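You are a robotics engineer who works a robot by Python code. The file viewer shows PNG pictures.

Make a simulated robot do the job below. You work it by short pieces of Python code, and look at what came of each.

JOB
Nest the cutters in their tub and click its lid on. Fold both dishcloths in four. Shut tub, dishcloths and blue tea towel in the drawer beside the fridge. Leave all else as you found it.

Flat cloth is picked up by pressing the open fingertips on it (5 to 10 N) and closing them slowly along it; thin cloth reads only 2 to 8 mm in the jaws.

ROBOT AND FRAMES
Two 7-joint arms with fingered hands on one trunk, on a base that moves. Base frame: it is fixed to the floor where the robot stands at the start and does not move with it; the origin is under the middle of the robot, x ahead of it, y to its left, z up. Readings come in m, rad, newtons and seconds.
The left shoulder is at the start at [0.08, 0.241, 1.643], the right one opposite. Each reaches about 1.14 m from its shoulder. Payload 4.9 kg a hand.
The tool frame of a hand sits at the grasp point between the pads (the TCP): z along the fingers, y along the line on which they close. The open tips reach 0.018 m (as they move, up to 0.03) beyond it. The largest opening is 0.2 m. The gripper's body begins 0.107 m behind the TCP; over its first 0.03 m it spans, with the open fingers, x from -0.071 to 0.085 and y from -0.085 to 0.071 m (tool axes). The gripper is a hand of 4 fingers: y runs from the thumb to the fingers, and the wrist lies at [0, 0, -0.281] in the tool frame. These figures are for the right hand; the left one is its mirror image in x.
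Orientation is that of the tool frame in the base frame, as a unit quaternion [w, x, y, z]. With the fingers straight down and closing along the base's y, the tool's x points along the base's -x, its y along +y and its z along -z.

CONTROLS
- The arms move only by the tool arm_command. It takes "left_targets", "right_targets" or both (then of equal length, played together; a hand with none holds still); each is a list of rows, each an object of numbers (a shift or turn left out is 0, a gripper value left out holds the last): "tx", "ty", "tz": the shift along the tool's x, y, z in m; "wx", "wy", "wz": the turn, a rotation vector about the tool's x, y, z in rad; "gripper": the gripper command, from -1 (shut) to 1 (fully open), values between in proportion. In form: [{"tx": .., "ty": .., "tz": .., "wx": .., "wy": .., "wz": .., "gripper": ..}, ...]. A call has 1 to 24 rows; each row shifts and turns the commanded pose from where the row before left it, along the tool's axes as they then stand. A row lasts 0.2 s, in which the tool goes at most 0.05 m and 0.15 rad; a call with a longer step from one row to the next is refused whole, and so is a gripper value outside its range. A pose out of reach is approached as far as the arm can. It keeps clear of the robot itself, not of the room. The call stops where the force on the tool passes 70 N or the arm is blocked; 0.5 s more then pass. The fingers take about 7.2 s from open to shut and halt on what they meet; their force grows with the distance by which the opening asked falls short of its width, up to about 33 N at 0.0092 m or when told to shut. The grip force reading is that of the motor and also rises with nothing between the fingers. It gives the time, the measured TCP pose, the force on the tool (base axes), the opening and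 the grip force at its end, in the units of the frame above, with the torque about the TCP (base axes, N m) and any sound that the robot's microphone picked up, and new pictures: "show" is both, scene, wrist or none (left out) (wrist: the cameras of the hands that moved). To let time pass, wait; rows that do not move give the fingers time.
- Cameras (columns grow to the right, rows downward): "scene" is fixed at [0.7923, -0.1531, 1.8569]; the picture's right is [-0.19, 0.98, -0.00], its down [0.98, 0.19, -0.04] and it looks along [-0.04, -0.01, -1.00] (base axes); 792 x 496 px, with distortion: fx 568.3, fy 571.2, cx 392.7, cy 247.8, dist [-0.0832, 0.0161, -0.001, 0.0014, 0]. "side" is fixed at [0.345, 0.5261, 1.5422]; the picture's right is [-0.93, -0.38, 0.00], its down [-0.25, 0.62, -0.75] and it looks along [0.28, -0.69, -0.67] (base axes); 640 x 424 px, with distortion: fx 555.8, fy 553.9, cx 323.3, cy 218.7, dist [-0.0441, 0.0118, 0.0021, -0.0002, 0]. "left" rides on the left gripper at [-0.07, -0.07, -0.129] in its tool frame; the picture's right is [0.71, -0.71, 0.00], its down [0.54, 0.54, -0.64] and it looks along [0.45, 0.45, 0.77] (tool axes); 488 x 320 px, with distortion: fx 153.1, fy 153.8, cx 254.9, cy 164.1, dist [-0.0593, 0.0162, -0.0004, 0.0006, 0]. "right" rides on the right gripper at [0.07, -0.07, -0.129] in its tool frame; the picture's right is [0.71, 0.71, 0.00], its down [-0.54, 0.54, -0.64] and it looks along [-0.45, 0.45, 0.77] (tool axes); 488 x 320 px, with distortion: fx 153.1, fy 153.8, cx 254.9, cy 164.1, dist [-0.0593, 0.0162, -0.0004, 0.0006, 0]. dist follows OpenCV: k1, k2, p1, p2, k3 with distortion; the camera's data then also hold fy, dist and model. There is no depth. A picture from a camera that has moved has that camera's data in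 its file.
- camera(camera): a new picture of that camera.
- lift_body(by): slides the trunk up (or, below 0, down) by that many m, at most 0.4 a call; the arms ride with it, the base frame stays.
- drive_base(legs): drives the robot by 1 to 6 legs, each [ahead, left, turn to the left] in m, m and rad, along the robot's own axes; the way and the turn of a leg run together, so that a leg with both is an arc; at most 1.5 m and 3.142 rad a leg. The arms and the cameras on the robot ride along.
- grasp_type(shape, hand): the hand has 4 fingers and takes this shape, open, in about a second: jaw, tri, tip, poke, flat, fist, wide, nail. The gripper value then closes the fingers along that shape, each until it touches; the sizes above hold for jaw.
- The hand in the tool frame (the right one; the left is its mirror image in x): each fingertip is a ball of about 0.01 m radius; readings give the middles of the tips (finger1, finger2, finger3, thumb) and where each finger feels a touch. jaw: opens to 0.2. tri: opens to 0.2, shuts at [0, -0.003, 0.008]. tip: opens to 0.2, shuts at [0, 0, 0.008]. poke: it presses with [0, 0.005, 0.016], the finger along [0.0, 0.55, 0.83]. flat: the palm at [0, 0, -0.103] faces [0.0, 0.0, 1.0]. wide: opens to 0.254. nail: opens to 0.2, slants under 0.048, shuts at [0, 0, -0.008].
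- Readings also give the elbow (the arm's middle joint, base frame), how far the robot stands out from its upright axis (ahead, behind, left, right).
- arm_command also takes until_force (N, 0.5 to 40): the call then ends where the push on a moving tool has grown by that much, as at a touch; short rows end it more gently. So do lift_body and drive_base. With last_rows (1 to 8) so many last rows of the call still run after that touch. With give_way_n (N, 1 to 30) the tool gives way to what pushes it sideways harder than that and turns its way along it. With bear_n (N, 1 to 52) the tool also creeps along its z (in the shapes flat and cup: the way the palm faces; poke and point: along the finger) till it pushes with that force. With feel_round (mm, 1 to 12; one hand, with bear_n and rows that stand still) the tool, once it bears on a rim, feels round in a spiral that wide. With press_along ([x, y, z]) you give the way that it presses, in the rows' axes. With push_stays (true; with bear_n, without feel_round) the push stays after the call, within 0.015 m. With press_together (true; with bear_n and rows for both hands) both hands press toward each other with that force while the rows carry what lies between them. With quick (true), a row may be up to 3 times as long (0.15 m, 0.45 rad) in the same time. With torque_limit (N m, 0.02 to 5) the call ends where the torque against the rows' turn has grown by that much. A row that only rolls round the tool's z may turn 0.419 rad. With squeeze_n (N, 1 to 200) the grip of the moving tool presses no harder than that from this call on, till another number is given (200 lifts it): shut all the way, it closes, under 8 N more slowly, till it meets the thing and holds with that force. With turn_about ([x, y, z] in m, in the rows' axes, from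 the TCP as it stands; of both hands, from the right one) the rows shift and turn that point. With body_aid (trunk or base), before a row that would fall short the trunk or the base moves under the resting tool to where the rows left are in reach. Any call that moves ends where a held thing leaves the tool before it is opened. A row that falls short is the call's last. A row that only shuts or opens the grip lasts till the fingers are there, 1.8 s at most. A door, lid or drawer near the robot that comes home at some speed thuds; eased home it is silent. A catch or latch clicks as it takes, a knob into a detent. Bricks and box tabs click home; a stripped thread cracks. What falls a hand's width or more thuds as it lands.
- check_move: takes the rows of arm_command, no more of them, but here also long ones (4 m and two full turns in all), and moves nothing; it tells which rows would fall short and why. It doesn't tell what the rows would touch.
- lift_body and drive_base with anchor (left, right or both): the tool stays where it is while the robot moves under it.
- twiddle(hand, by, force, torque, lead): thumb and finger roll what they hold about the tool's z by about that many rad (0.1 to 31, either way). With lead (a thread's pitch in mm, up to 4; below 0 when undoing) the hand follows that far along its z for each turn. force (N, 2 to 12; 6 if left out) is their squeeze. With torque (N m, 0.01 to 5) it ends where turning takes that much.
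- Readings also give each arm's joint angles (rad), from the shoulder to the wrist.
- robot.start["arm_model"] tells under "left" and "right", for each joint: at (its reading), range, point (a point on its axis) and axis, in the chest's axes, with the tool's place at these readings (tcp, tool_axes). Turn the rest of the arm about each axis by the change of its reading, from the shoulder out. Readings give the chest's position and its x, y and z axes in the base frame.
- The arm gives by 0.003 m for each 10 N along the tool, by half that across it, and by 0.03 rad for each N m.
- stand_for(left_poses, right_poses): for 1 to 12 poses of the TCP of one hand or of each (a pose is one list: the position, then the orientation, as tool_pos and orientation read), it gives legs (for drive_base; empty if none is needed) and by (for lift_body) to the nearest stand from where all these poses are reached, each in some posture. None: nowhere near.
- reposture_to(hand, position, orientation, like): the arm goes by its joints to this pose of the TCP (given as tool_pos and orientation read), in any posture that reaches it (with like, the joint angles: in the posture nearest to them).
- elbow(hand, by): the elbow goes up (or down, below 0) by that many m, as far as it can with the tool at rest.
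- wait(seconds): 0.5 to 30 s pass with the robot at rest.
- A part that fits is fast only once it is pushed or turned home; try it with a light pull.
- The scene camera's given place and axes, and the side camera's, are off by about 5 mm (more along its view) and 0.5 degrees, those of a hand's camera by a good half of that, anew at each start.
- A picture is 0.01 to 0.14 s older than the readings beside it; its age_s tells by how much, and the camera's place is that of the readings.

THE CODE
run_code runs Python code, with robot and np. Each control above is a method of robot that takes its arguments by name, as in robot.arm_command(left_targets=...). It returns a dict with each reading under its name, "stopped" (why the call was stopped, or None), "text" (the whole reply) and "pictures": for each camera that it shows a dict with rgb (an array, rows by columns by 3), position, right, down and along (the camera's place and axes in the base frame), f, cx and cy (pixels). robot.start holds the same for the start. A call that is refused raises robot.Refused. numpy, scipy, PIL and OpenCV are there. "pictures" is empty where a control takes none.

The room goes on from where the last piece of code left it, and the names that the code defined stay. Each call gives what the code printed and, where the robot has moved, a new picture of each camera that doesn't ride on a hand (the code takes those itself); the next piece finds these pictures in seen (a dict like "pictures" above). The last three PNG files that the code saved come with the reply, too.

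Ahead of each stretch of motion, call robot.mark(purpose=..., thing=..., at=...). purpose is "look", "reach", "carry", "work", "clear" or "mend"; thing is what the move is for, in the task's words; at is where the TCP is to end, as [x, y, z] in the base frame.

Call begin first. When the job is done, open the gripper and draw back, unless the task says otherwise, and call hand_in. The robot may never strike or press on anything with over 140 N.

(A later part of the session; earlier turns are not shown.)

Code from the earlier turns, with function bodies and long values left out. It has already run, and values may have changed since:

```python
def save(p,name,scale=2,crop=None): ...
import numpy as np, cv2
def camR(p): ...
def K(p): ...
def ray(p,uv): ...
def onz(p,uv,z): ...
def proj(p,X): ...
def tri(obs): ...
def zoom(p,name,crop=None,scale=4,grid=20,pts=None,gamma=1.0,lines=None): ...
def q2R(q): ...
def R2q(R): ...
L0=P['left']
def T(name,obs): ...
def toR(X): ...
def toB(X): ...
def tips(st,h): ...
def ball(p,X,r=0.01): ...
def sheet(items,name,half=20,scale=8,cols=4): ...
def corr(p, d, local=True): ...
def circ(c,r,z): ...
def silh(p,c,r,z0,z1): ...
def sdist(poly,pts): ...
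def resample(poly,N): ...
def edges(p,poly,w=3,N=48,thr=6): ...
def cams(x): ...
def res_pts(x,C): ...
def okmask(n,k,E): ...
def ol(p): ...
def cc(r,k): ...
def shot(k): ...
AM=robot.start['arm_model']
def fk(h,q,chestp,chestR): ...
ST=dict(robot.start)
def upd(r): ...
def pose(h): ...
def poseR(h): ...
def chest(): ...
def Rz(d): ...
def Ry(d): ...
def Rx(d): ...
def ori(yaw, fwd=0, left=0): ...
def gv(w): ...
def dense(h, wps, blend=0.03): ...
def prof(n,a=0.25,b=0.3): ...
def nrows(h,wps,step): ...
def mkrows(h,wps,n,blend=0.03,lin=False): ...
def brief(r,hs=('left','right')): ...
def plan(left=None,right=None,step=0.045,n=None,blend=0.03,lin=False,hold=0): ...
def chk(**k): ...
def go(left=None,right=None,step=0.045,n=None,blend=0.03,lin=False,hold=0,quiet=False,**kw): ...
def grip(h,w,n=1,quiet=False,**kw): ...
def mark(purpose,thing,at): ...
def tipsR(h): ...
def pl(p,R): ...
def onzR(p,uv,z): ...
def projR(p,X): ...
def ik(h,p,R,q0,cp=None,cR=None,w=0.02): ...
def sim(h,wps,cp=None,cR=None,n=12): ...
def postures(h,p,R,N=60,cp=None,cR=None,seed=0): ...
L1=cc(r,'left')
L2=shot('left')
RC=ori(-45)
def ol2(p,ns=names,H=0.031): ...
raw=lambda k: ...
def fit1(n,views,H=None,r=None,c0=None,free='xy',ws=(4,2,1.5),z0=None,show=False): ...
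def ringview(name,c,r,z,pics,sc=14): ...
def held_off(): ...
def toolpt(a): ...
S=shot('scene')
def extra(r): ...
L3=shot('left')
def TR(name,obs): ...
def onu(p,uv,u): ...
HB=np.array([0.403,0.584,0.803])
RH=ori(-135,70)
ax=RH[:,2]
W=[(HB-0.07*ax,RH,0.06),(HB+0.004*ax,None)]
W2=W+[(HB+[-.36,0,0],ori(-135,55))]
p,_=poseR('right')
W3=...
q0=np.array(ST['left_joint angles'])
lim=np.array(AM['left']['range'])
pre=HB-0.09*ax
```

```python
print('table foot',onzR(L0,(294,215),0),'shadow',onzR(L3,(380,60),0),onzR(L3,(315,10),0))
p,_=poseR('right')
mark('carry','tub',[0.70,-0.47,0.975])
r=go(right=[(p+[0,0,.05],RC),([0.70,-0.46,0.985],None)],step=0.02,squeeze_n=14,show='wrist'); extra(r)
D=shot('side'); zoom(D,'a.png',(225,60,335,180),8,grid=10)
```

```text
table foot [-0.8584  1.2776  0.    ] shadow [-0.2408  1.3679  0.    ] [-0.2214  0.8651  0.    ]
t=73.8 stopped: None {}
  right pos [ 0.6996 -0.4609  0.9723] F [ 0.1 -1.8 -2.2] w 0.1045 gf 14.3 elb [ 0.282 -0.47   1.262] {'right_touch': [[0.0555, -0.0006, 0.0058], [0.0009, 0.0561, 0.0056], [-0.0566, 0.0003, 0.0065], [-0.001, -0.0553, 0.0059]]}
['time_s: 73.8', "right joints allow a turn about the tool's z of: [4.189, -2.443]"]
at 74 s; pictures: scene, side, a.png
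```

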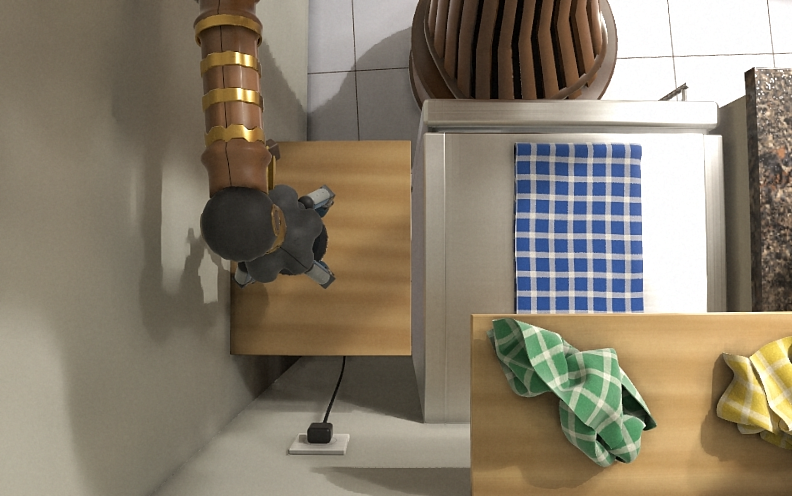

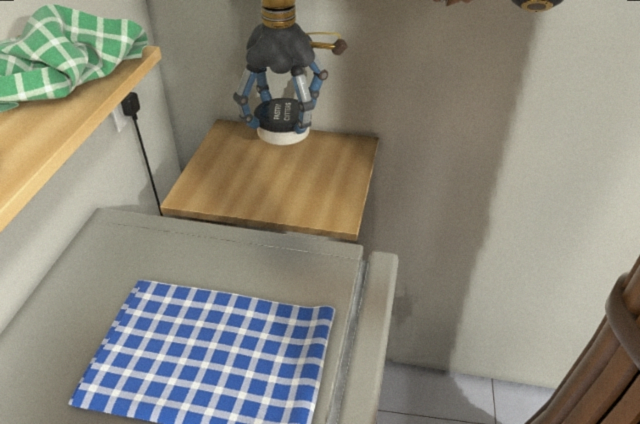

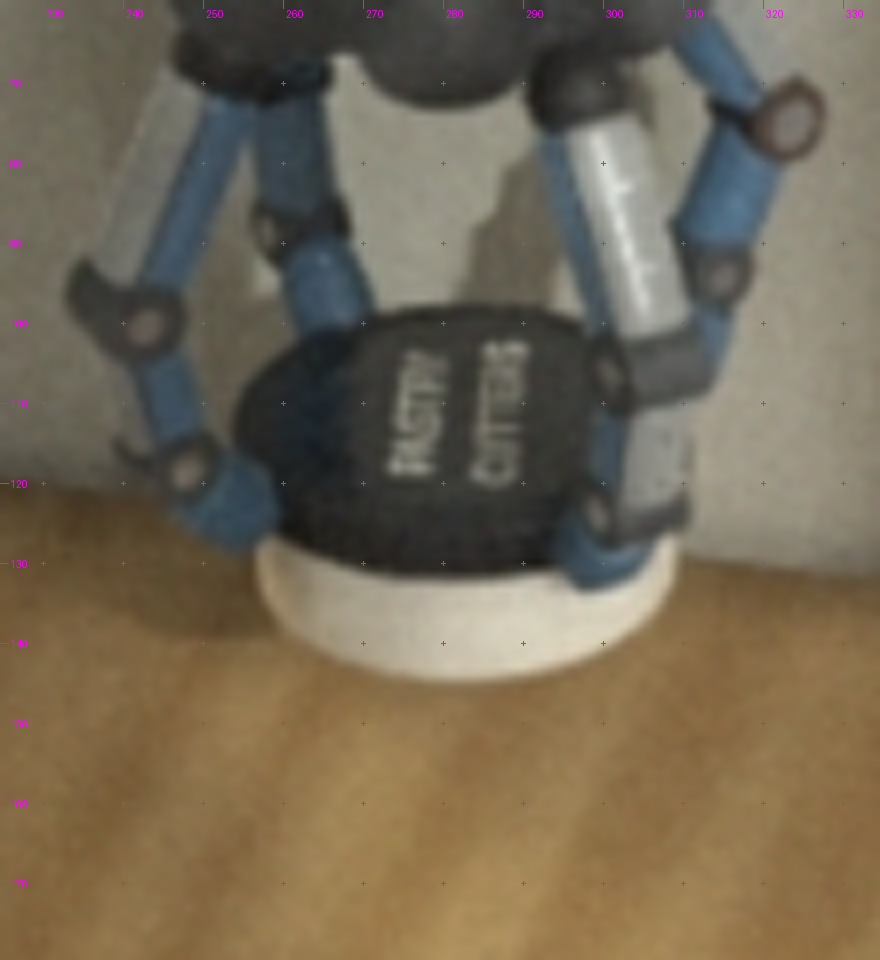

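```python
RH=ori(-45,70)
q,e,el=ik('left',pre,RH,np.array([0.0,-0.40,0.61,1.47,1.64,-1.04,-1.08]))
mark('reach','drawer handle',HB)
a=pl(pre,RH)
r=upd(robot.reposture_to(hand='left',position=a[:3],orientation=a[3:],like=[float(v) for v in q])); brief(r); extra(r); print(r['left_joint angles'])
L4=shot('left')
bar=np.array([[.403,.484,.803],[.403,.684,.803]])
zoom(L4,'a.png',None,3,grid=40,gamma=1.5,lines=[projR(L4,np.linspace(bar[0],bar[1],20))])
```

```text
t=81.8 stopped: None {}
  left pos [0.3179 0.5842 0.8332] F [0.8 0.3 0.5] w 0.1203 gf 0.0 elb [-0.079  0.251  1.136] {}
  right pos [ 0.6997 -0.4606  0.9724] F [-0.5 -1.  -0.5] w 0.1043 gf 13.8 elb [ 0.283 -0.47   1.262] {'right_touch': [[0.0547, 0.0, 0.0065], [-0.0003, 0.056, 0.0062], [-0.0567, -0.0001, 0.006], [-0.0009, -0.0536, 0.0058]]}
['time_s: 81.8']
[0.017, -0.396, 0.618, 1.461, 1.641, -1.072, -1.096]
at 82 s; pictures: scene, side, a.png
```

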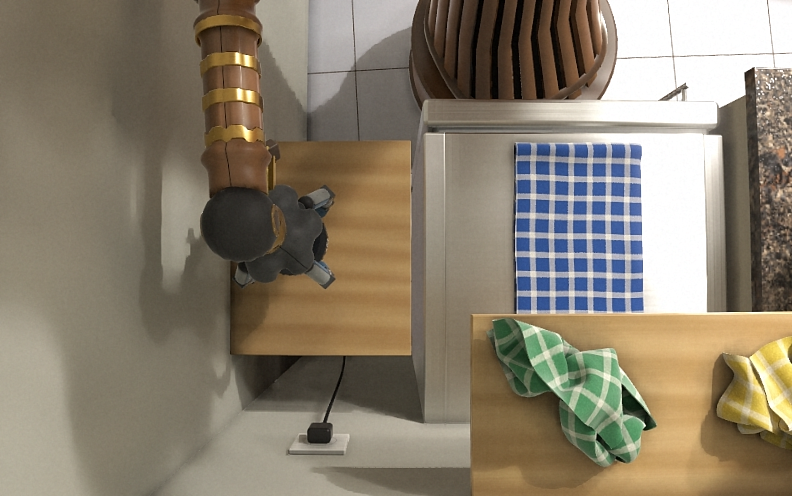

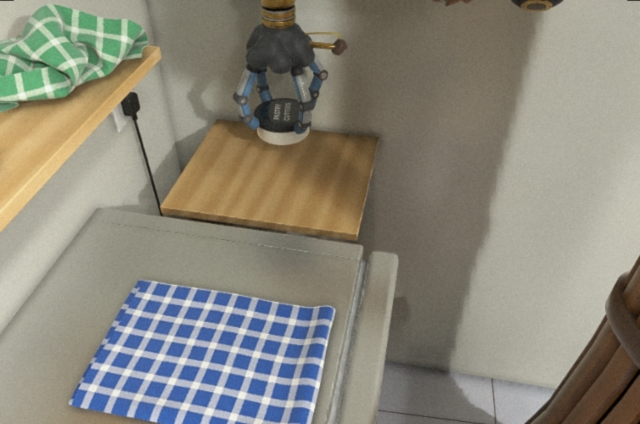

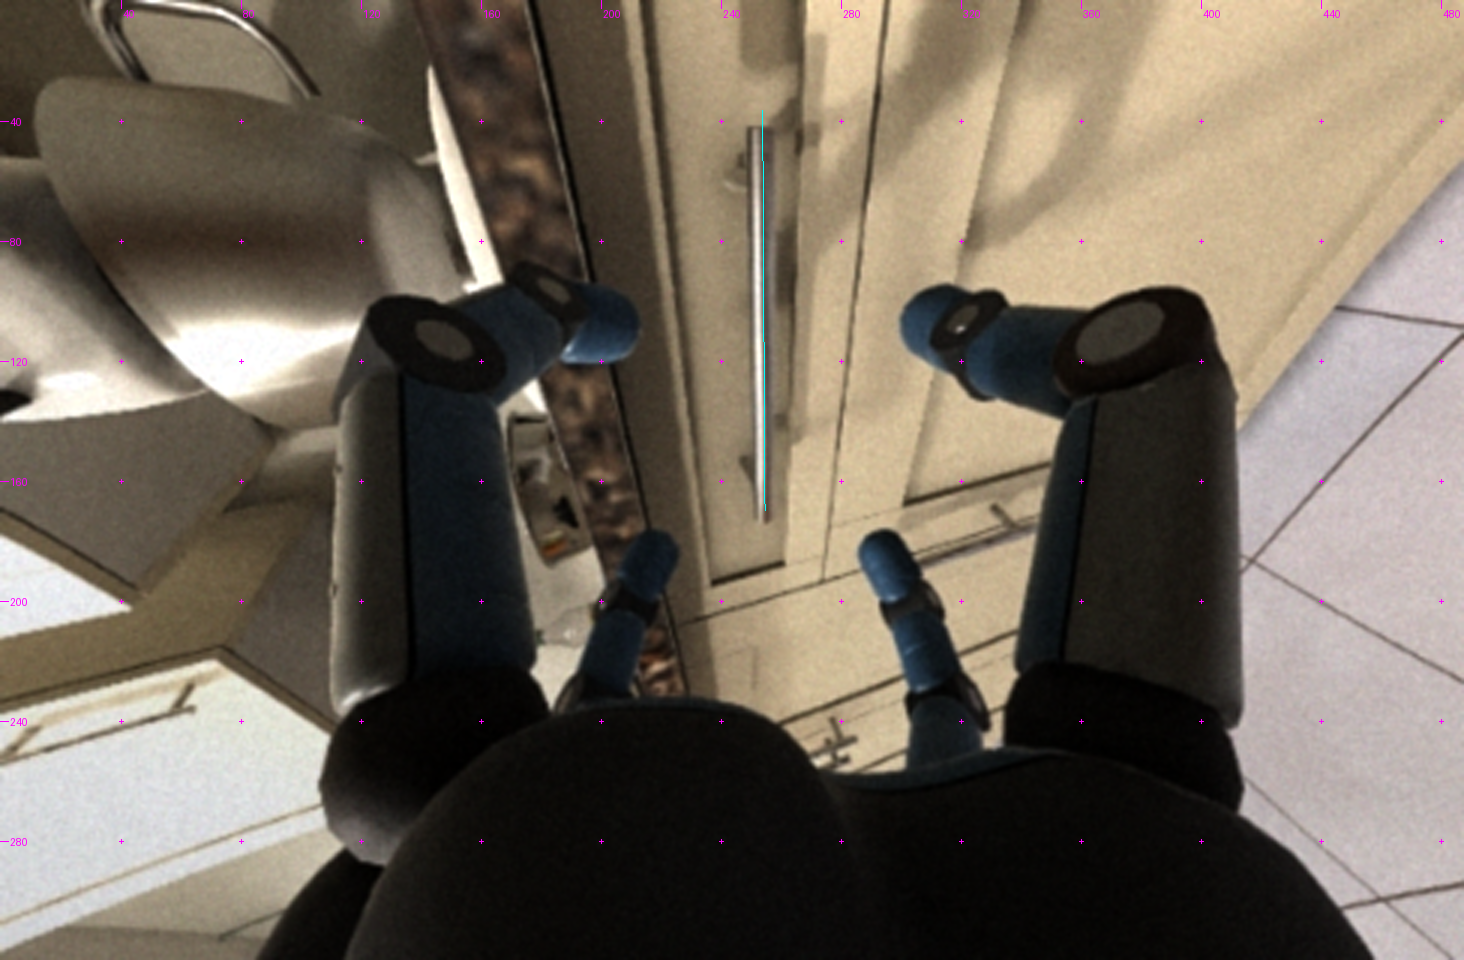

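```python
b0=TR('bar right end',[(L1,(245.3,140.7)),(L2,(199.3,164.0)),(L4,(253,42))])
b1=TR('bar left end',[(L2,(279,165)),(L4,(253.8,173.5))])
TR('post base R',[(L1,(254.6,148.5)),(L2,(210.4,173)),(L4,(245,59))])
TR('post base L',[(L1,(310.2,141.5)),(L2,(269.5,173.7)),(L4,(247.5,153))])
TR('front lower left',[(L2,(319.5,154.5)),(L3,(247,201)),(L4,(273.7,193))])
TR('panel top left',[(L2,(316.5,184.5)),(L4,(237,194))])
```

```text
bar right end [0.3989 0.4868 0.8065] [array([ 0.4, -0.5]), array([0.3, 0.2]), array([-0.8, -2.2])]
bar left end [0.3958 0.6847 0.8085] [array([ 0.2, -0.5]), array([-0.6, -0.4])]
post base R [0.4353 0.5062 0.8057] [array([ 0.5, -0.2]), array([ 0.1, -0.3]), array([-0.9, -1.5])]
post base L [0.4351 0.6638 0.8073] [array([ 0.4, -0.3]), array([-0.1, -0.1]), array([-0.4, -0.5])]
front lower left [0.438  0.8228 0.7329] [array([ 0.9, -0.1]), array([-0.5,  0.2]), array([ 0.5, -0.1])]
panel top left [0.4403 0.7851 0.837 ] [array([ 0.1, -0.2]), array([-0.2, -0.1])]
at 82 s; pictures: none, as the robot has not moved
```

```python
HB=np.array([0.398,0.585,0.8062])
r=go(left=[(HB-0.04*ax,RH,0.048),(HB+0.004*ax,None)],n=15,blend=0.01,until_force=8)
if not r['stopped']:
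    r=grip('left',0,squeeze_n=25,show='wrist'); print(r['left_fingertips'])
    zoom(cc(r,'left'),'a.png',(150,40,360,240),5,gamma=1.2)
```

```text
t=86.3 stopped: None {}
  left pos [0.4025 0.5851 0.8049] F [ 0.7 -0.5  1.6] w 0.0469 gf 0.1 elb [-0.028  0.275  1.121] {}
t=88.6 stopped: None {}
  left pos [0.4063 0.5845 0.8036] F [ 8.8 -0.6  1.8] w 0.008 gf 24.8 elb [-0.026  0.277  1.121] {'left_touch': [None, None, [0.0086, 0.0007, 0.0016], [-0.0016, -0.0093, 0.0]]}
[[-0.0092, -0.0009, 0.0059], [0.0009, 0.0089, 0.0057], [0.0094, -0.0009, 0.0057], [0.0003, -0.0113, 0.0064]]
at 89 s; pictures: scene, side, a.png
```

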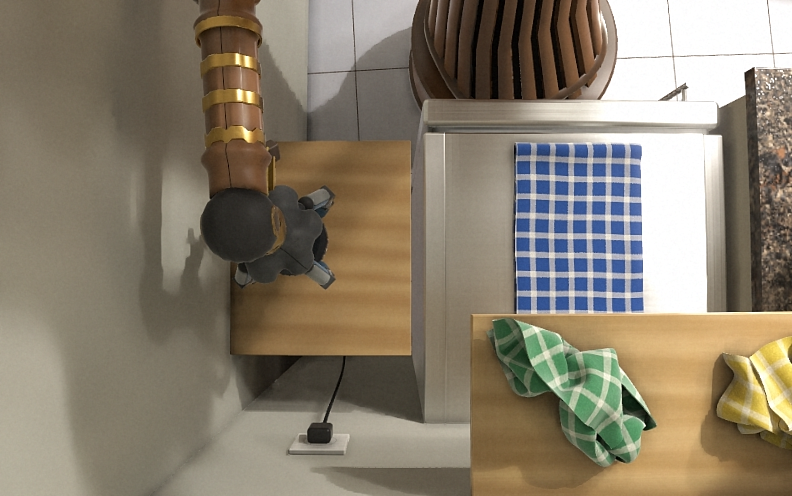

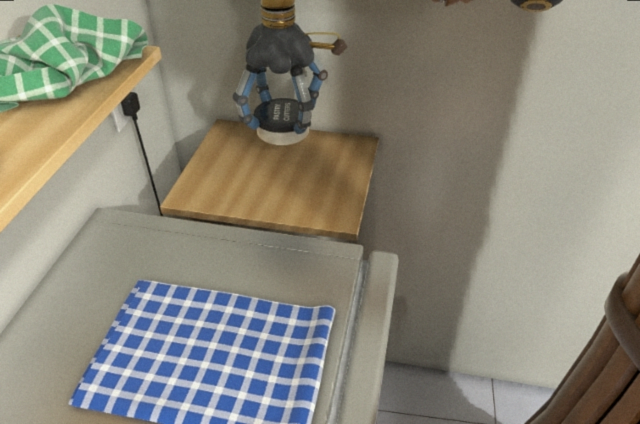

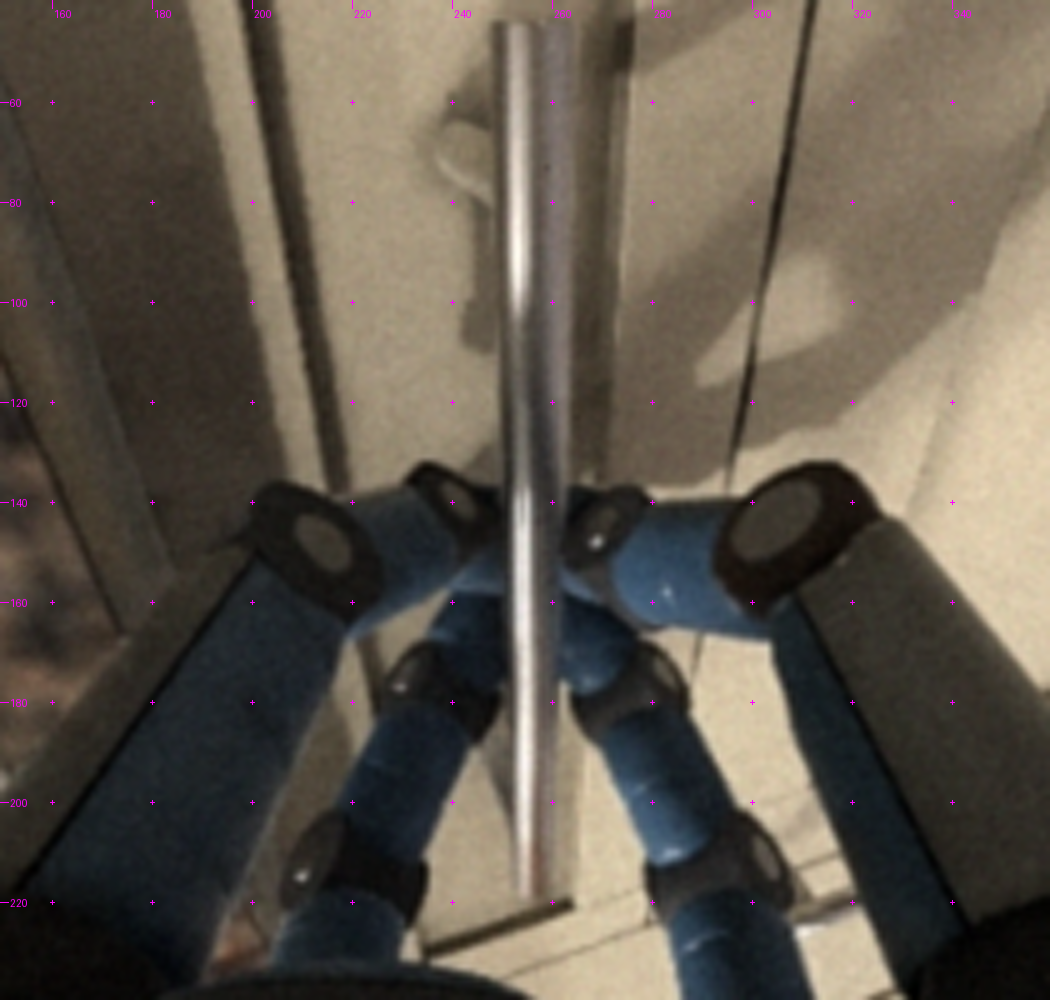

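```python
p,R=poseR('left')
mark('work','drawer',p+[-.36,0,0])
chk(left=[(p+[-.38,0,0],None)])
r=go(left=[(p+[-.30,0,0],None)],step=0.028,give_way_n=8,show='wrist'); extra(r)
zoom(cc(r,'left'),'a.png',None,3,grid=40,gamma=1.0)
```

```text
11 rows: every row is in reach
left fingertips at the last pose, as now bent (base frame): [[-0.08, 0.571, 0.808], [-0.083, 0.585, 0.808], [-0.086, 0.584, 0.797], [-0.084, 0.57, 0.796]]
t=91.8 stopped: None {}
  left pos [0.1037 0.5843 0.8034] F [3.9 2.5 1.7] w 0.007 gf 25.1 elb [-0.109  0.256  1.147] {}
['time_s: 91.8', "left joints allow a turn about the tool's z of: [1.571, -4.363]"]
at 92 s; pictures: scene, side, a.png
```

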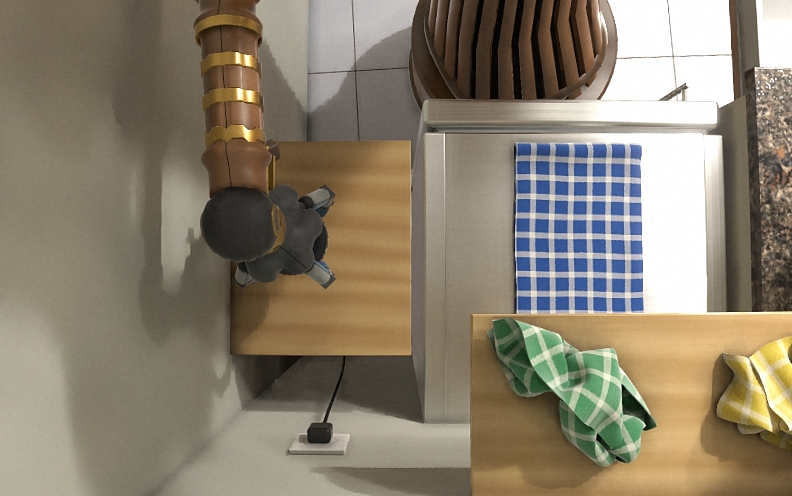

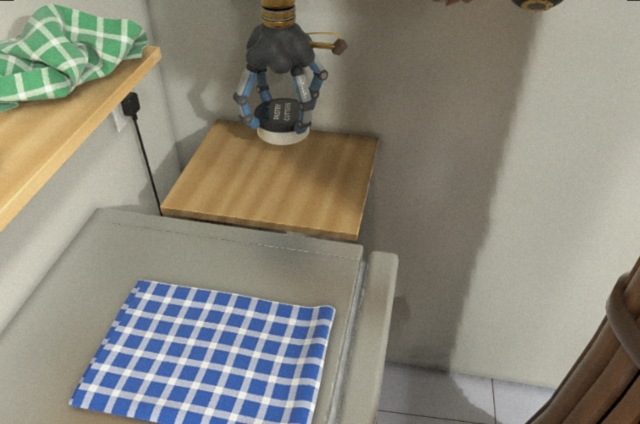

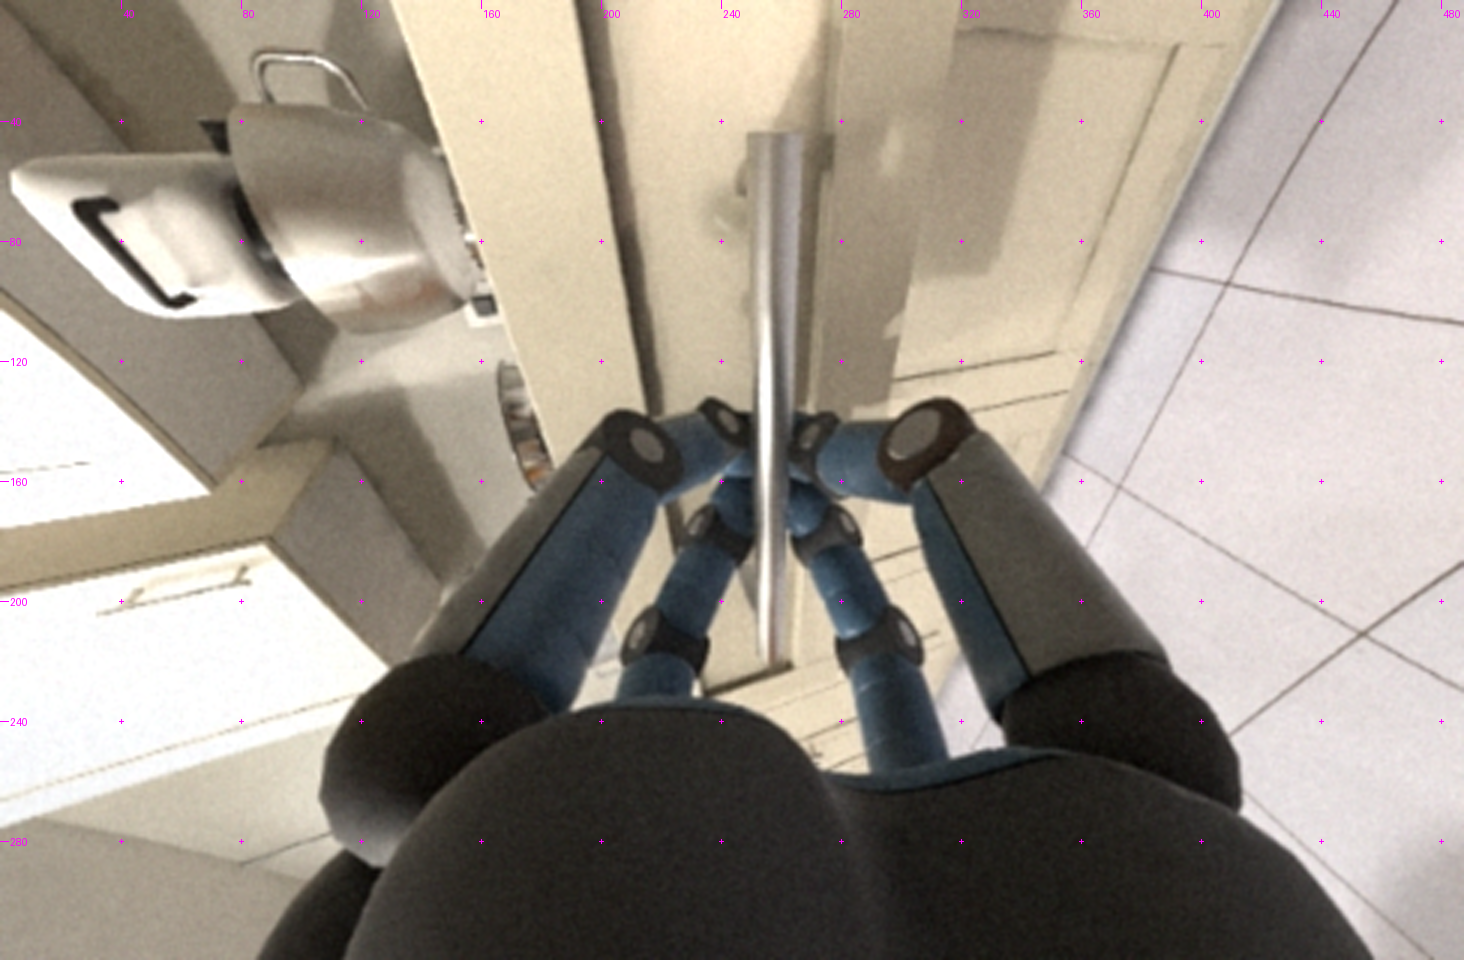

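```python
p,R=poseR('left')
r=go(left=[(p+[-.12,0,0],None)],n=12,lin=True,until_force=12); extra(r)
```

```text
t=97.1 stopped: None {}
  left pos [-0.0162  0.5844  0.8034] F [ 4.5  1.3 -0.2] w 0.007 gf 24.8 elb [-0.156  0.294  1.167] {}
['time_s: 97.1', "left joints allow a turn about the tool's z of: [1.396, -4.538]"]
at 97 s; pictures: scene, side
```

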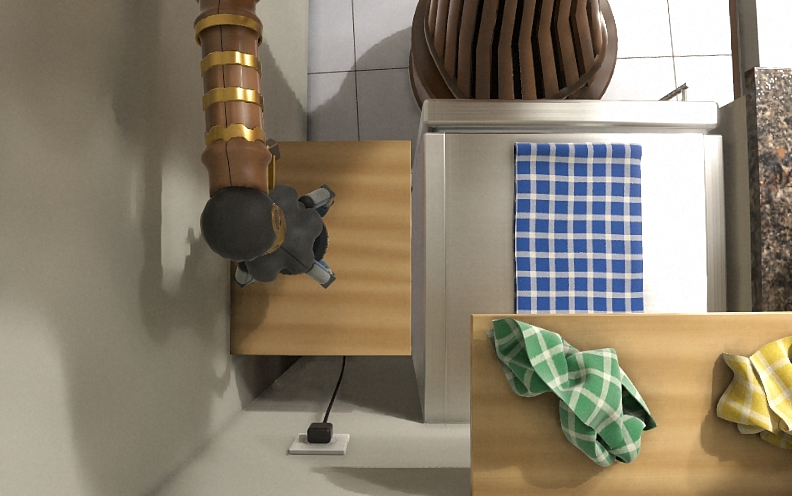

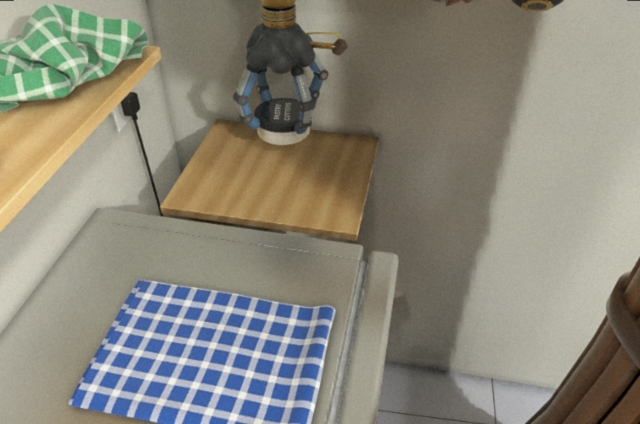

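```python
p,R=poseR('left'); DR=0.4063-p[0]; HB2=HB-[DR,0,0]; print(DR)
mark('clear','drawer handle',p-0.05*ax+[0,0,.12])
r=grip('left',0.046,quiet=True)
r=go(left=[(p-0.055*ax,None)],step=0.02)
r=upd(robot.lift_body(by=0.12)); brief(r)
WLk=[((-0.03,0.575,1.02),ori(-85,45)),((0.08,0.55,1.06),ori(-135,10))]
WRk=[((0.62,-0.25,1.04),ori(-30)),((0.526,0.033,1.0),ori(-20))]
chk(left=WLk,right=WRk); sim('left',WLk,n=4); sim('right',WRk,n=5)
```

```text
0.4224519802541306
t=101.1 stopped: None {}
  left pos [-0.0722  0.584   0.8249] F [1.7 0.4 1.7] w 0.0462 gf 0.1 elb [-0.183  0.302  1.183] {}
t=103.1 stopped: None {}
  left pos [-0.0713  0.584   0.9441] F [1.2 0.8 0.8] w 0.0462 gf 0.1 elb [-0.184  0.301  1.302] {}
  right pos [ 0.6993 -0.4607  1.0924] F [-0.2 -0.8 -1. ] w 0.1043 gf 13.6 elb [ 0.284 -0.47   1.381] {'right_touch': [[0.0544, -0.0001, 0.0067], [0.0001, 0.056, 0.0057], [-0.0561, 0.0008, 0.0056], [-0.001, -0.0537, 0.0062]]}
18 rows: every row is in reach
left fingertips at the last pose, as now bent (base frame): [[-0.043, 0.528, 1.049], [0.002, 0.537, 1.057], [-0.007, 0.583, 1.057], [-0.052, 0.574, 1.049]]
right fingertips at the last pose, as now bent (base frame): [[0.45, 0.143, 0.994], [0.52, 0.194, 0.994], [0.571, 0.123, 0.994], [0.5, 0.073, 0.994]]
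[-0.05  0.58  0.98] [-0.07 -0.64  1.19  1.38  1.61 -1.57 -1.53] 0.0 [-0.2   0.23  1.31]
[-0.01  0.57  1.03] [ 0.06 -0.76  0.98  1.86  1.33 -1.41 -1.62] 0.0 [-0.22  0.18  1.34]
[0.05 0.56 1.05] [-0.08 -0.81  0.82  2.18  0.88 -1.43 -1.6 ] 0.0 [-0.24  0.21  1.35]
[0.08 0.55 1.06] [-0.2  -0.81  0.73  2.3   0.63 -1.5  -1.57] 0.0 [-0.25  0.24  1.35]
[ 0.67 -0.39  1.08] [-0.96 -0.8   1.35  1.86  0.78 -1.62 -0.66] 0.0 [ 0.26 -0.45  1.36]
[ 0.63 -0.27  1.05] [-0.91 -0.76  1.08  2.03  0.66 -1.6  -0.56] 0.0 [ 0.25 -0.43  1.34]
[ 0.59 -0.15  1.03] [-0.95 -0.69  0.86  2.12  0.51 -1.63 -0.4 ] 0.0 [ 0.26 -0.4   1.32]
[ 0.54 -0.02  1.01] [-1.05 -0.55  0.7   2.12  0.35 -1.68 -0.26] 0.0 [ 0.28 -0.35  1.28]
[0.53 0.03 1.  ] [-1.11 -0.47  0.66  2.08  0.29 -1.7  -0.22] 0.0 [ 0.29 -0.31  1.27]
at 103 s; pictures: scene, side
```

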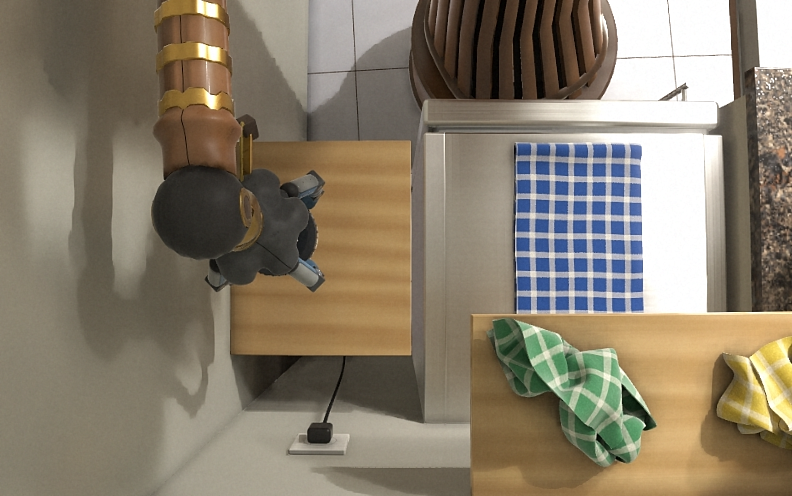

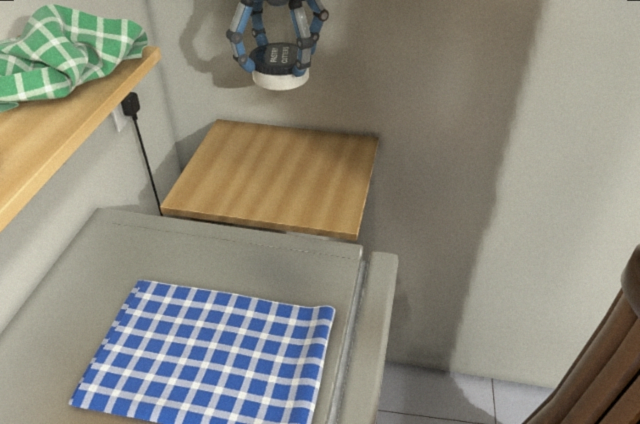

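```python
mark('carry','tub',(0.526,0.033,1.0))
WRk=[((0.62,-0.25,1.04),ori(-40)),((0.526,0.033,1.0),ori(-35))]
r=go(left=WLk,right=WRk,blend=0.08,show='wrist'); print(r['left_joint angles'],r['right_joint angles'])
L5=cc(r,'left'); zoom(L5,'a.png',None,3,grid=40)
R12=cc(r,'right'); zoom(R12,'b.png',None,3,grid=40)
```

```text
t=107.8 stopped: None {}
  left pos [0.0796 0.5504 1.0607] F [ 1.1  0.5 -1.6] w 0.0462 gf 0.1 elb [-0.241  0.236  1.352] {}
  right pos [0.5268 0.0335 1.0019] F [-0.7 -1.1 -1.9] w 0.1043 gf 14.0 elb [ 0.273 -0.295  1.262] {'right_touch': [[0.0549, -0.0001, 0.0061], [0.0012, 0.0563, 0.0057], [-0.055, 0.0002, 0.0058], [-0.0007, -0.0535, 0.0058]]}
[-0.178, -0.81, 0.73, 2.297, 0.632, -1.503, -1.588] [-0.965, -0.438, 0.574, 2.096, 0.237, -1.716, -0.021]
at 108 s; pictures: scene, side, a.png, b.png
```

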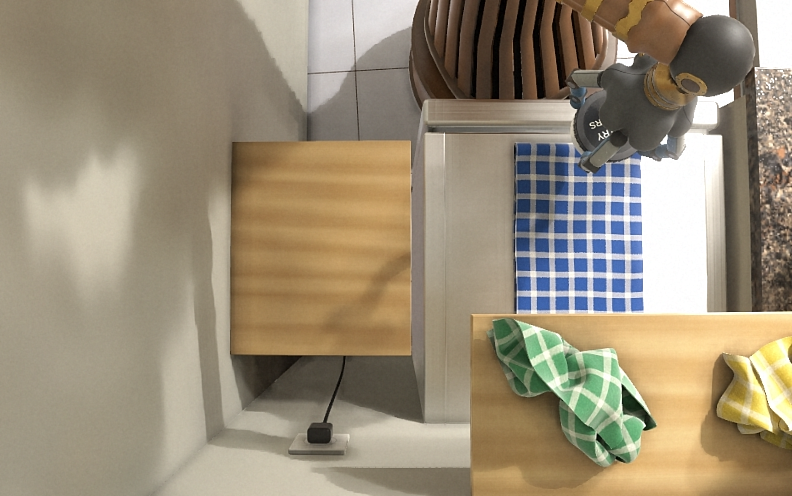

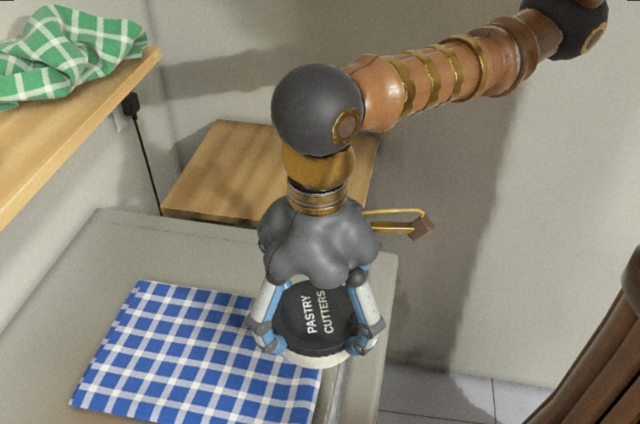

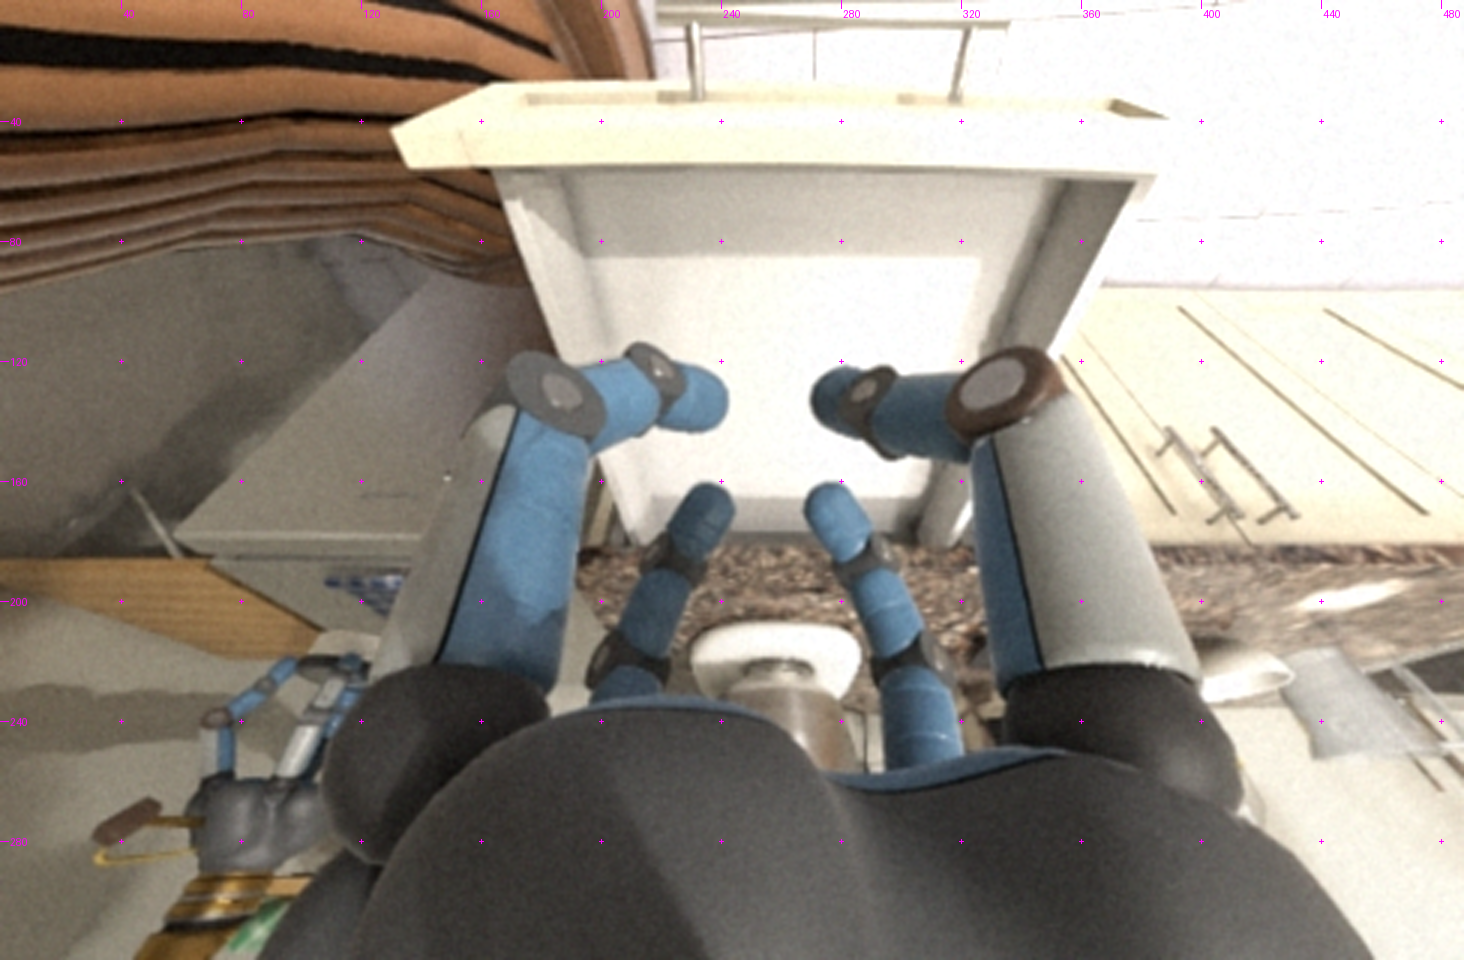

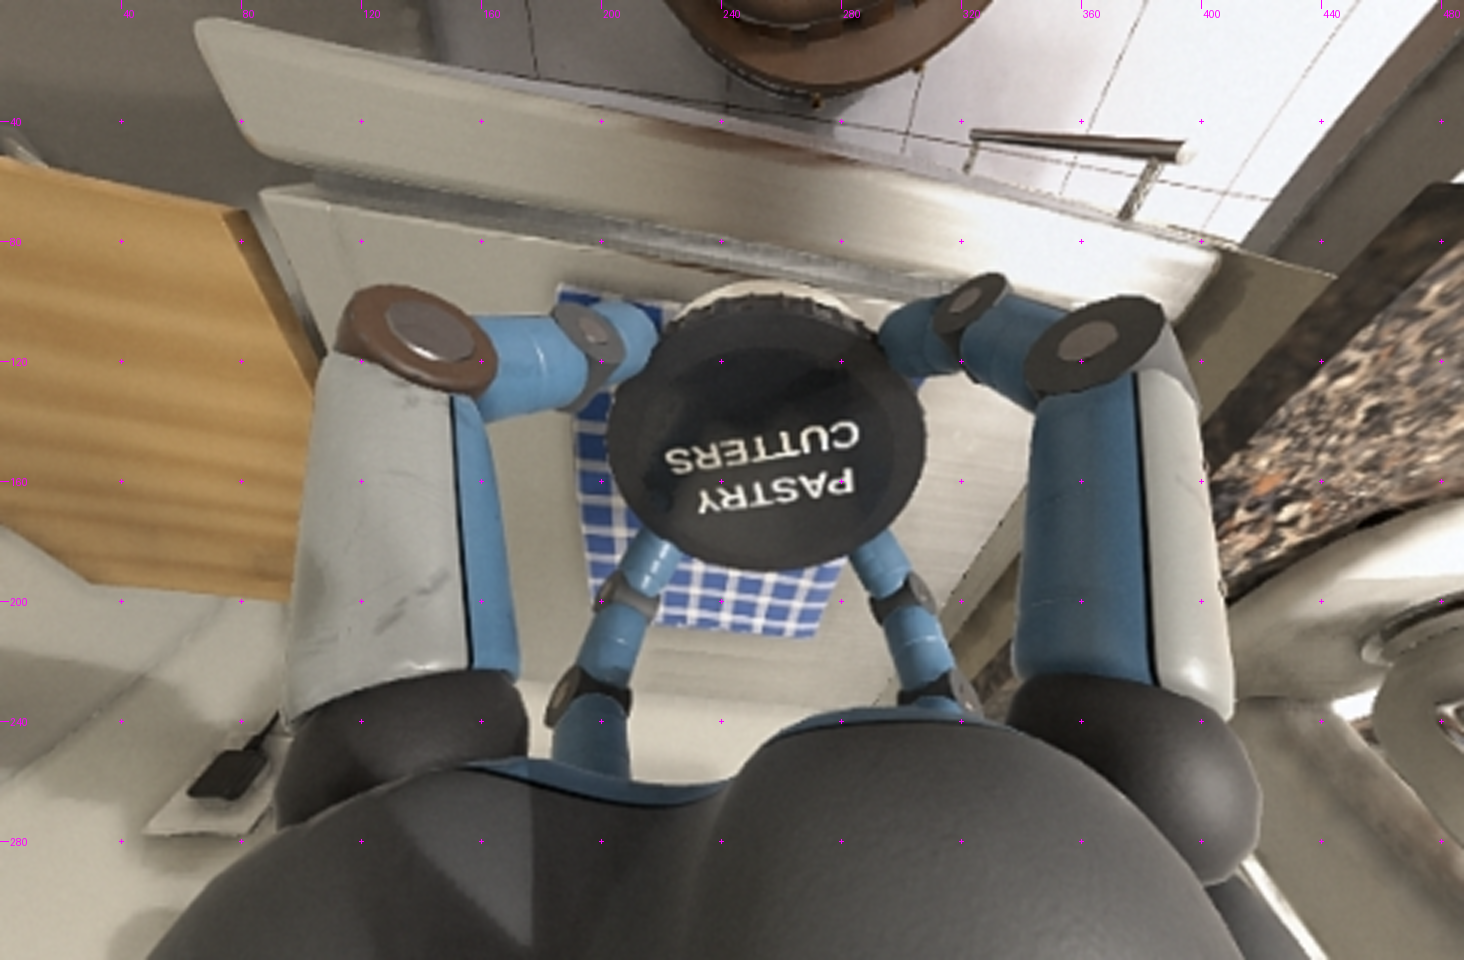

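```python
zoom(L5,'a.png',(120,15,400,200),5,grid=20,gamma=2.2)
for u in (0.008,0.012,0.016): print(u,onu(L5,(130,43.5),u),onu(L5,(389,39),u),onu(L5,(163,27.5),u))
def onv(p,uv,v):
    d=toR(ray(p,uv)[0]); o=toR(p['position']); return o+d*(v-o[1])/d[1]
for z in (0.82,0.83,0.84,0.85,0.87): print(z,'R top',onzR(L5,(164,57),z),onzR(L5,(207,178),z),'L top',onzR(L5,(382,62),z),onzR(L5,(321,172),z),'S',onzR(S,(741,30),z))
for z in (0.74,0.75,0.76): print(z,'R fl',onzR(L5,(186,58),z),onzR(L5,(214,170),z),'L fl',onzR(L5,(355,61),z),onzR(L5,(306,178),z))
S=shot('scene'); zoom(S,'b.png',(700,0,792,130),8,grid=10,gamma=1.5)
L4b=cc(robot.camera(camera='left'),'left')
```

```text
0.008 [0.008  0.3812 0.9221] [0.008  0.7518 0.882 ] [0.008  0.3753 0.7985]
0.012 [0.012  0.3669 0.901 ] [0.012  0.7692 0.8575] [0.012  0.3605 0.7668]
0.016 [0.016  0.3526 0.8798] [0.016  0.7866 0.8329] [0.016  0.3457 0.7351]
0.82 R top [0.0501 0.3676 0.82  ] [0.4664 0.3582 0.82  ] L top [0.0548 0.8065 0.82  ] [0.4234 0.803  0.82  ] S [0.296  0.3665 0.82  ]
0.83 R top [0.0475 0.3728 0.83  ] [0.4519 0.3636 0.83  ] L top [0.0521 0.7991 0.83  ] [0.4101 0.7957 0.83  ] S [0.3003 0.3601 0.83  ]
0.84 R top [0.045 0.378 0.84 ] [0.4374 0.3691 0.84  ] L top [0.0494 0.7917 0.84  ] [0.3969 0.7884 0.84  ] S [0.3047 0.3537 0.84  ]
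0.85 R top [0.0424 0.3832 0.85  ] [0.423  0.3745 0.85  ] L top [0.0467 0.7843 0.85  ] [0.3837 0.7811 0.85  ] S [0.309  0.3473 0.85  ]
0.87 R top [0.0374 0.3935 0.87  ] [0.394  0.3854 0.87  ] L top [0.0414 0.7695 0.87  ] [0.3572 0.7665 0.87  ] S [0.3178 0.3344 0.87  ]
0.74 R fl [0.0735 0.3799 0.74  ] [0.5174 0.3625 0.74  ] L fl [0.076  0.7962 0.74  ] [0.5783 0.8028 0.74  ]
0.75 R fl [0.0709 0.3838 0.75  ] [0.5045 0.3668 0.75  ] L fl [0.0733 0.7904 0.75  ] [0.564  0.7969 0.75  ]
0.76 R fl [0.0683 0.3877 0.76  ] [0.4915 0.3712 0.76  ] L fl [0.0706 0.7847 0.76  ] [0.5496 0.791  0.76  ]
at 108 s; pictures: a.png, b.png
```

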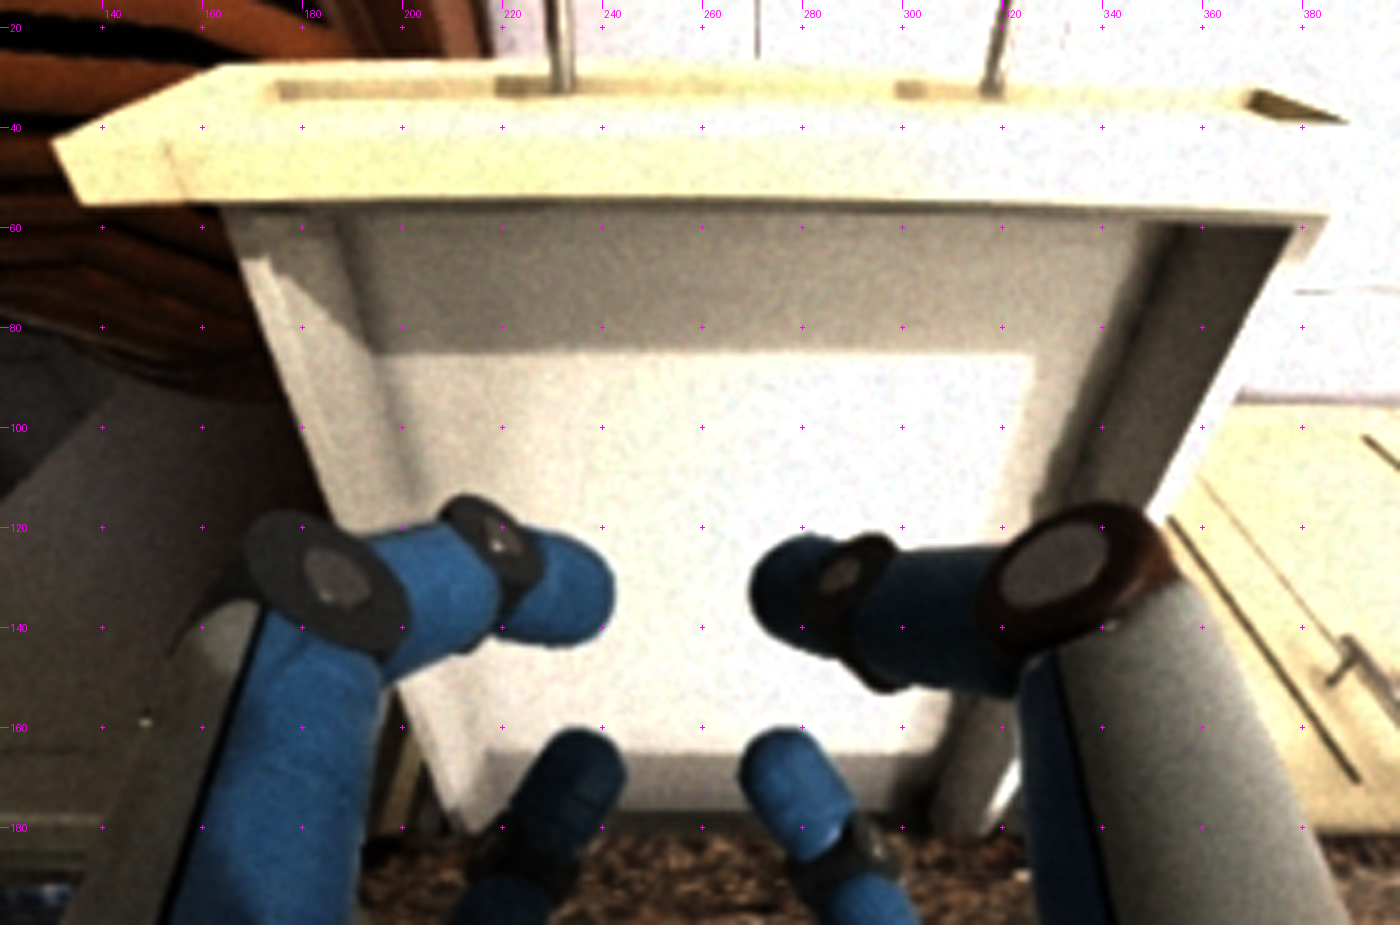

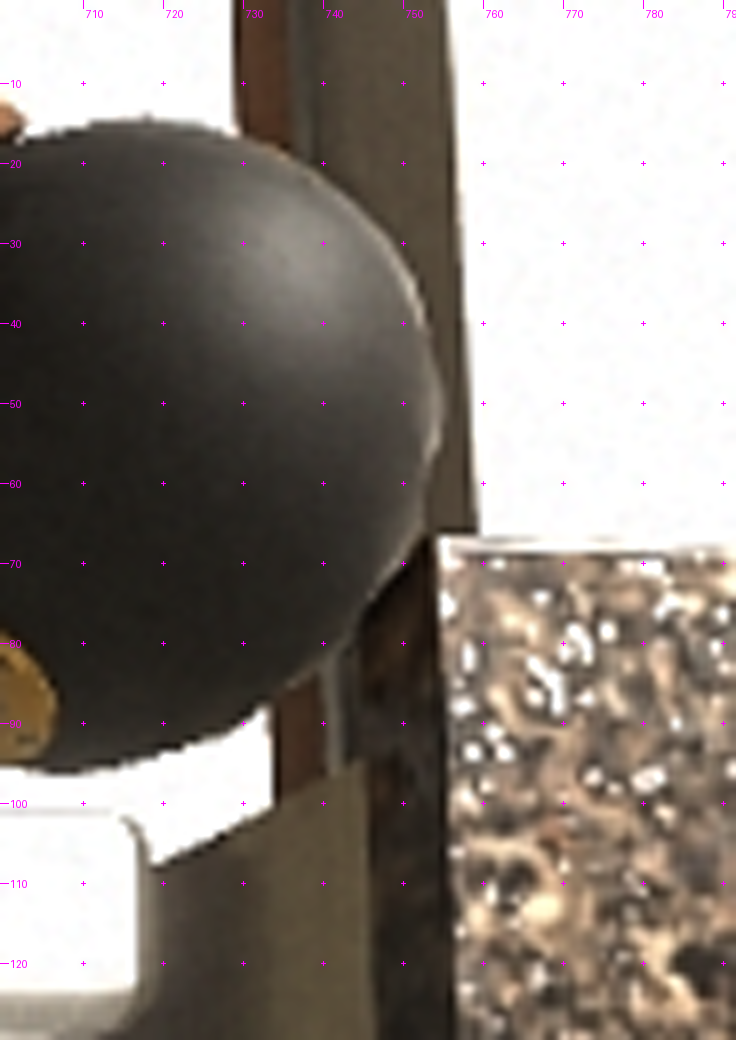

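```python
TB=np.array([0.29,0.463,0])
W3=[((0.45,0.27,0.99),ori(0)),(TB+[0,0,.97],ori(45)),(TB+[0,0,.82],None)]
chk(right=W3); sim('right',W3,n=10)
print(TR('mixer base front-left',[(L5,(287,218)),(L2,(275,240))]))
print(onzR(L5,(235,212),.92),onzR(R12,(410,200),.91))
```

```text
19 rows: every row is in reach
right fingertips at the last pose, as now bent (base frame): [[0.162, 0.458, 0.812], [0.144, 0.544, 0.812], [0.23, 0.56, 0.812], [0.246, 0.475, 0.812]]
[0.52 0.07 1.  ] [-1.01 -0.39  0.57  2.06  0.21 -1.73 -0.06] 0.0 [ 0.28 -0.27  1.26]
[0.5  0.12 1.  ] [-1.08 -0.3   0.54  2.01  0.16 -1.75 -0.13] 0.0 [ 0.29 -0.23  1.25]
[0.47 0.2  0.99] [-1.16 -0.16  0.52  1.9   0.09 -1.76 -0.27] 0.0 [ 0.29 -0.17  1.24]
[0.44 0.28 0.99] [-1.2  -0.02  0.48  1.77  0.01 -1.75 -0.43] 0.0 [ 0.29 -0.1   1.24]
[0.39 0.34 0.98] [-1.24  0.09  0.42  1.64 -0.03 -1.73 -0.58] 0.0 [ 0.27 -0.06  1.24]
[0.34 0.4  0.98] [-1.27  0.21  0.35  1.48 -0.07 -1.68 -0.74] 0.0 [ 0.26 -0.    1.25]
[0.29 0.46 0.96] [-1.27  0.34  0.29  1.28 -0.09 -1.6  -0.89] 0.0 [0.25 0.05 1.27]
[0.29 0.46 0.89] [-1.25  0.37  0.29  1.05 -0.1  -1.41 -0.89] 0.0 [0.25 0.06 1.28]
[0.29 0.46 0.84] [-1.23  0.42  0.29  0.85 -0.12 -1.26 -0.89] 0.0 [0.25 0.08 1.29]
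[0.29 0.46 0.82] [-1.21  0.46  0.29  0.72 -0.13 -1.17 -0.89] 0.0 [0.26 0.1  1.3 ]
mixer base front-left [0.5853 0.6848 0.9363] [array([0.1, 0.1]), array([-0.1, -0.1])]
[0.5853 0.6848 0.9363]
[0.563  0.4699 0.92  ] [0.6596 0.4469 0.91  ]
at 108 s; pictures: scene, side
```

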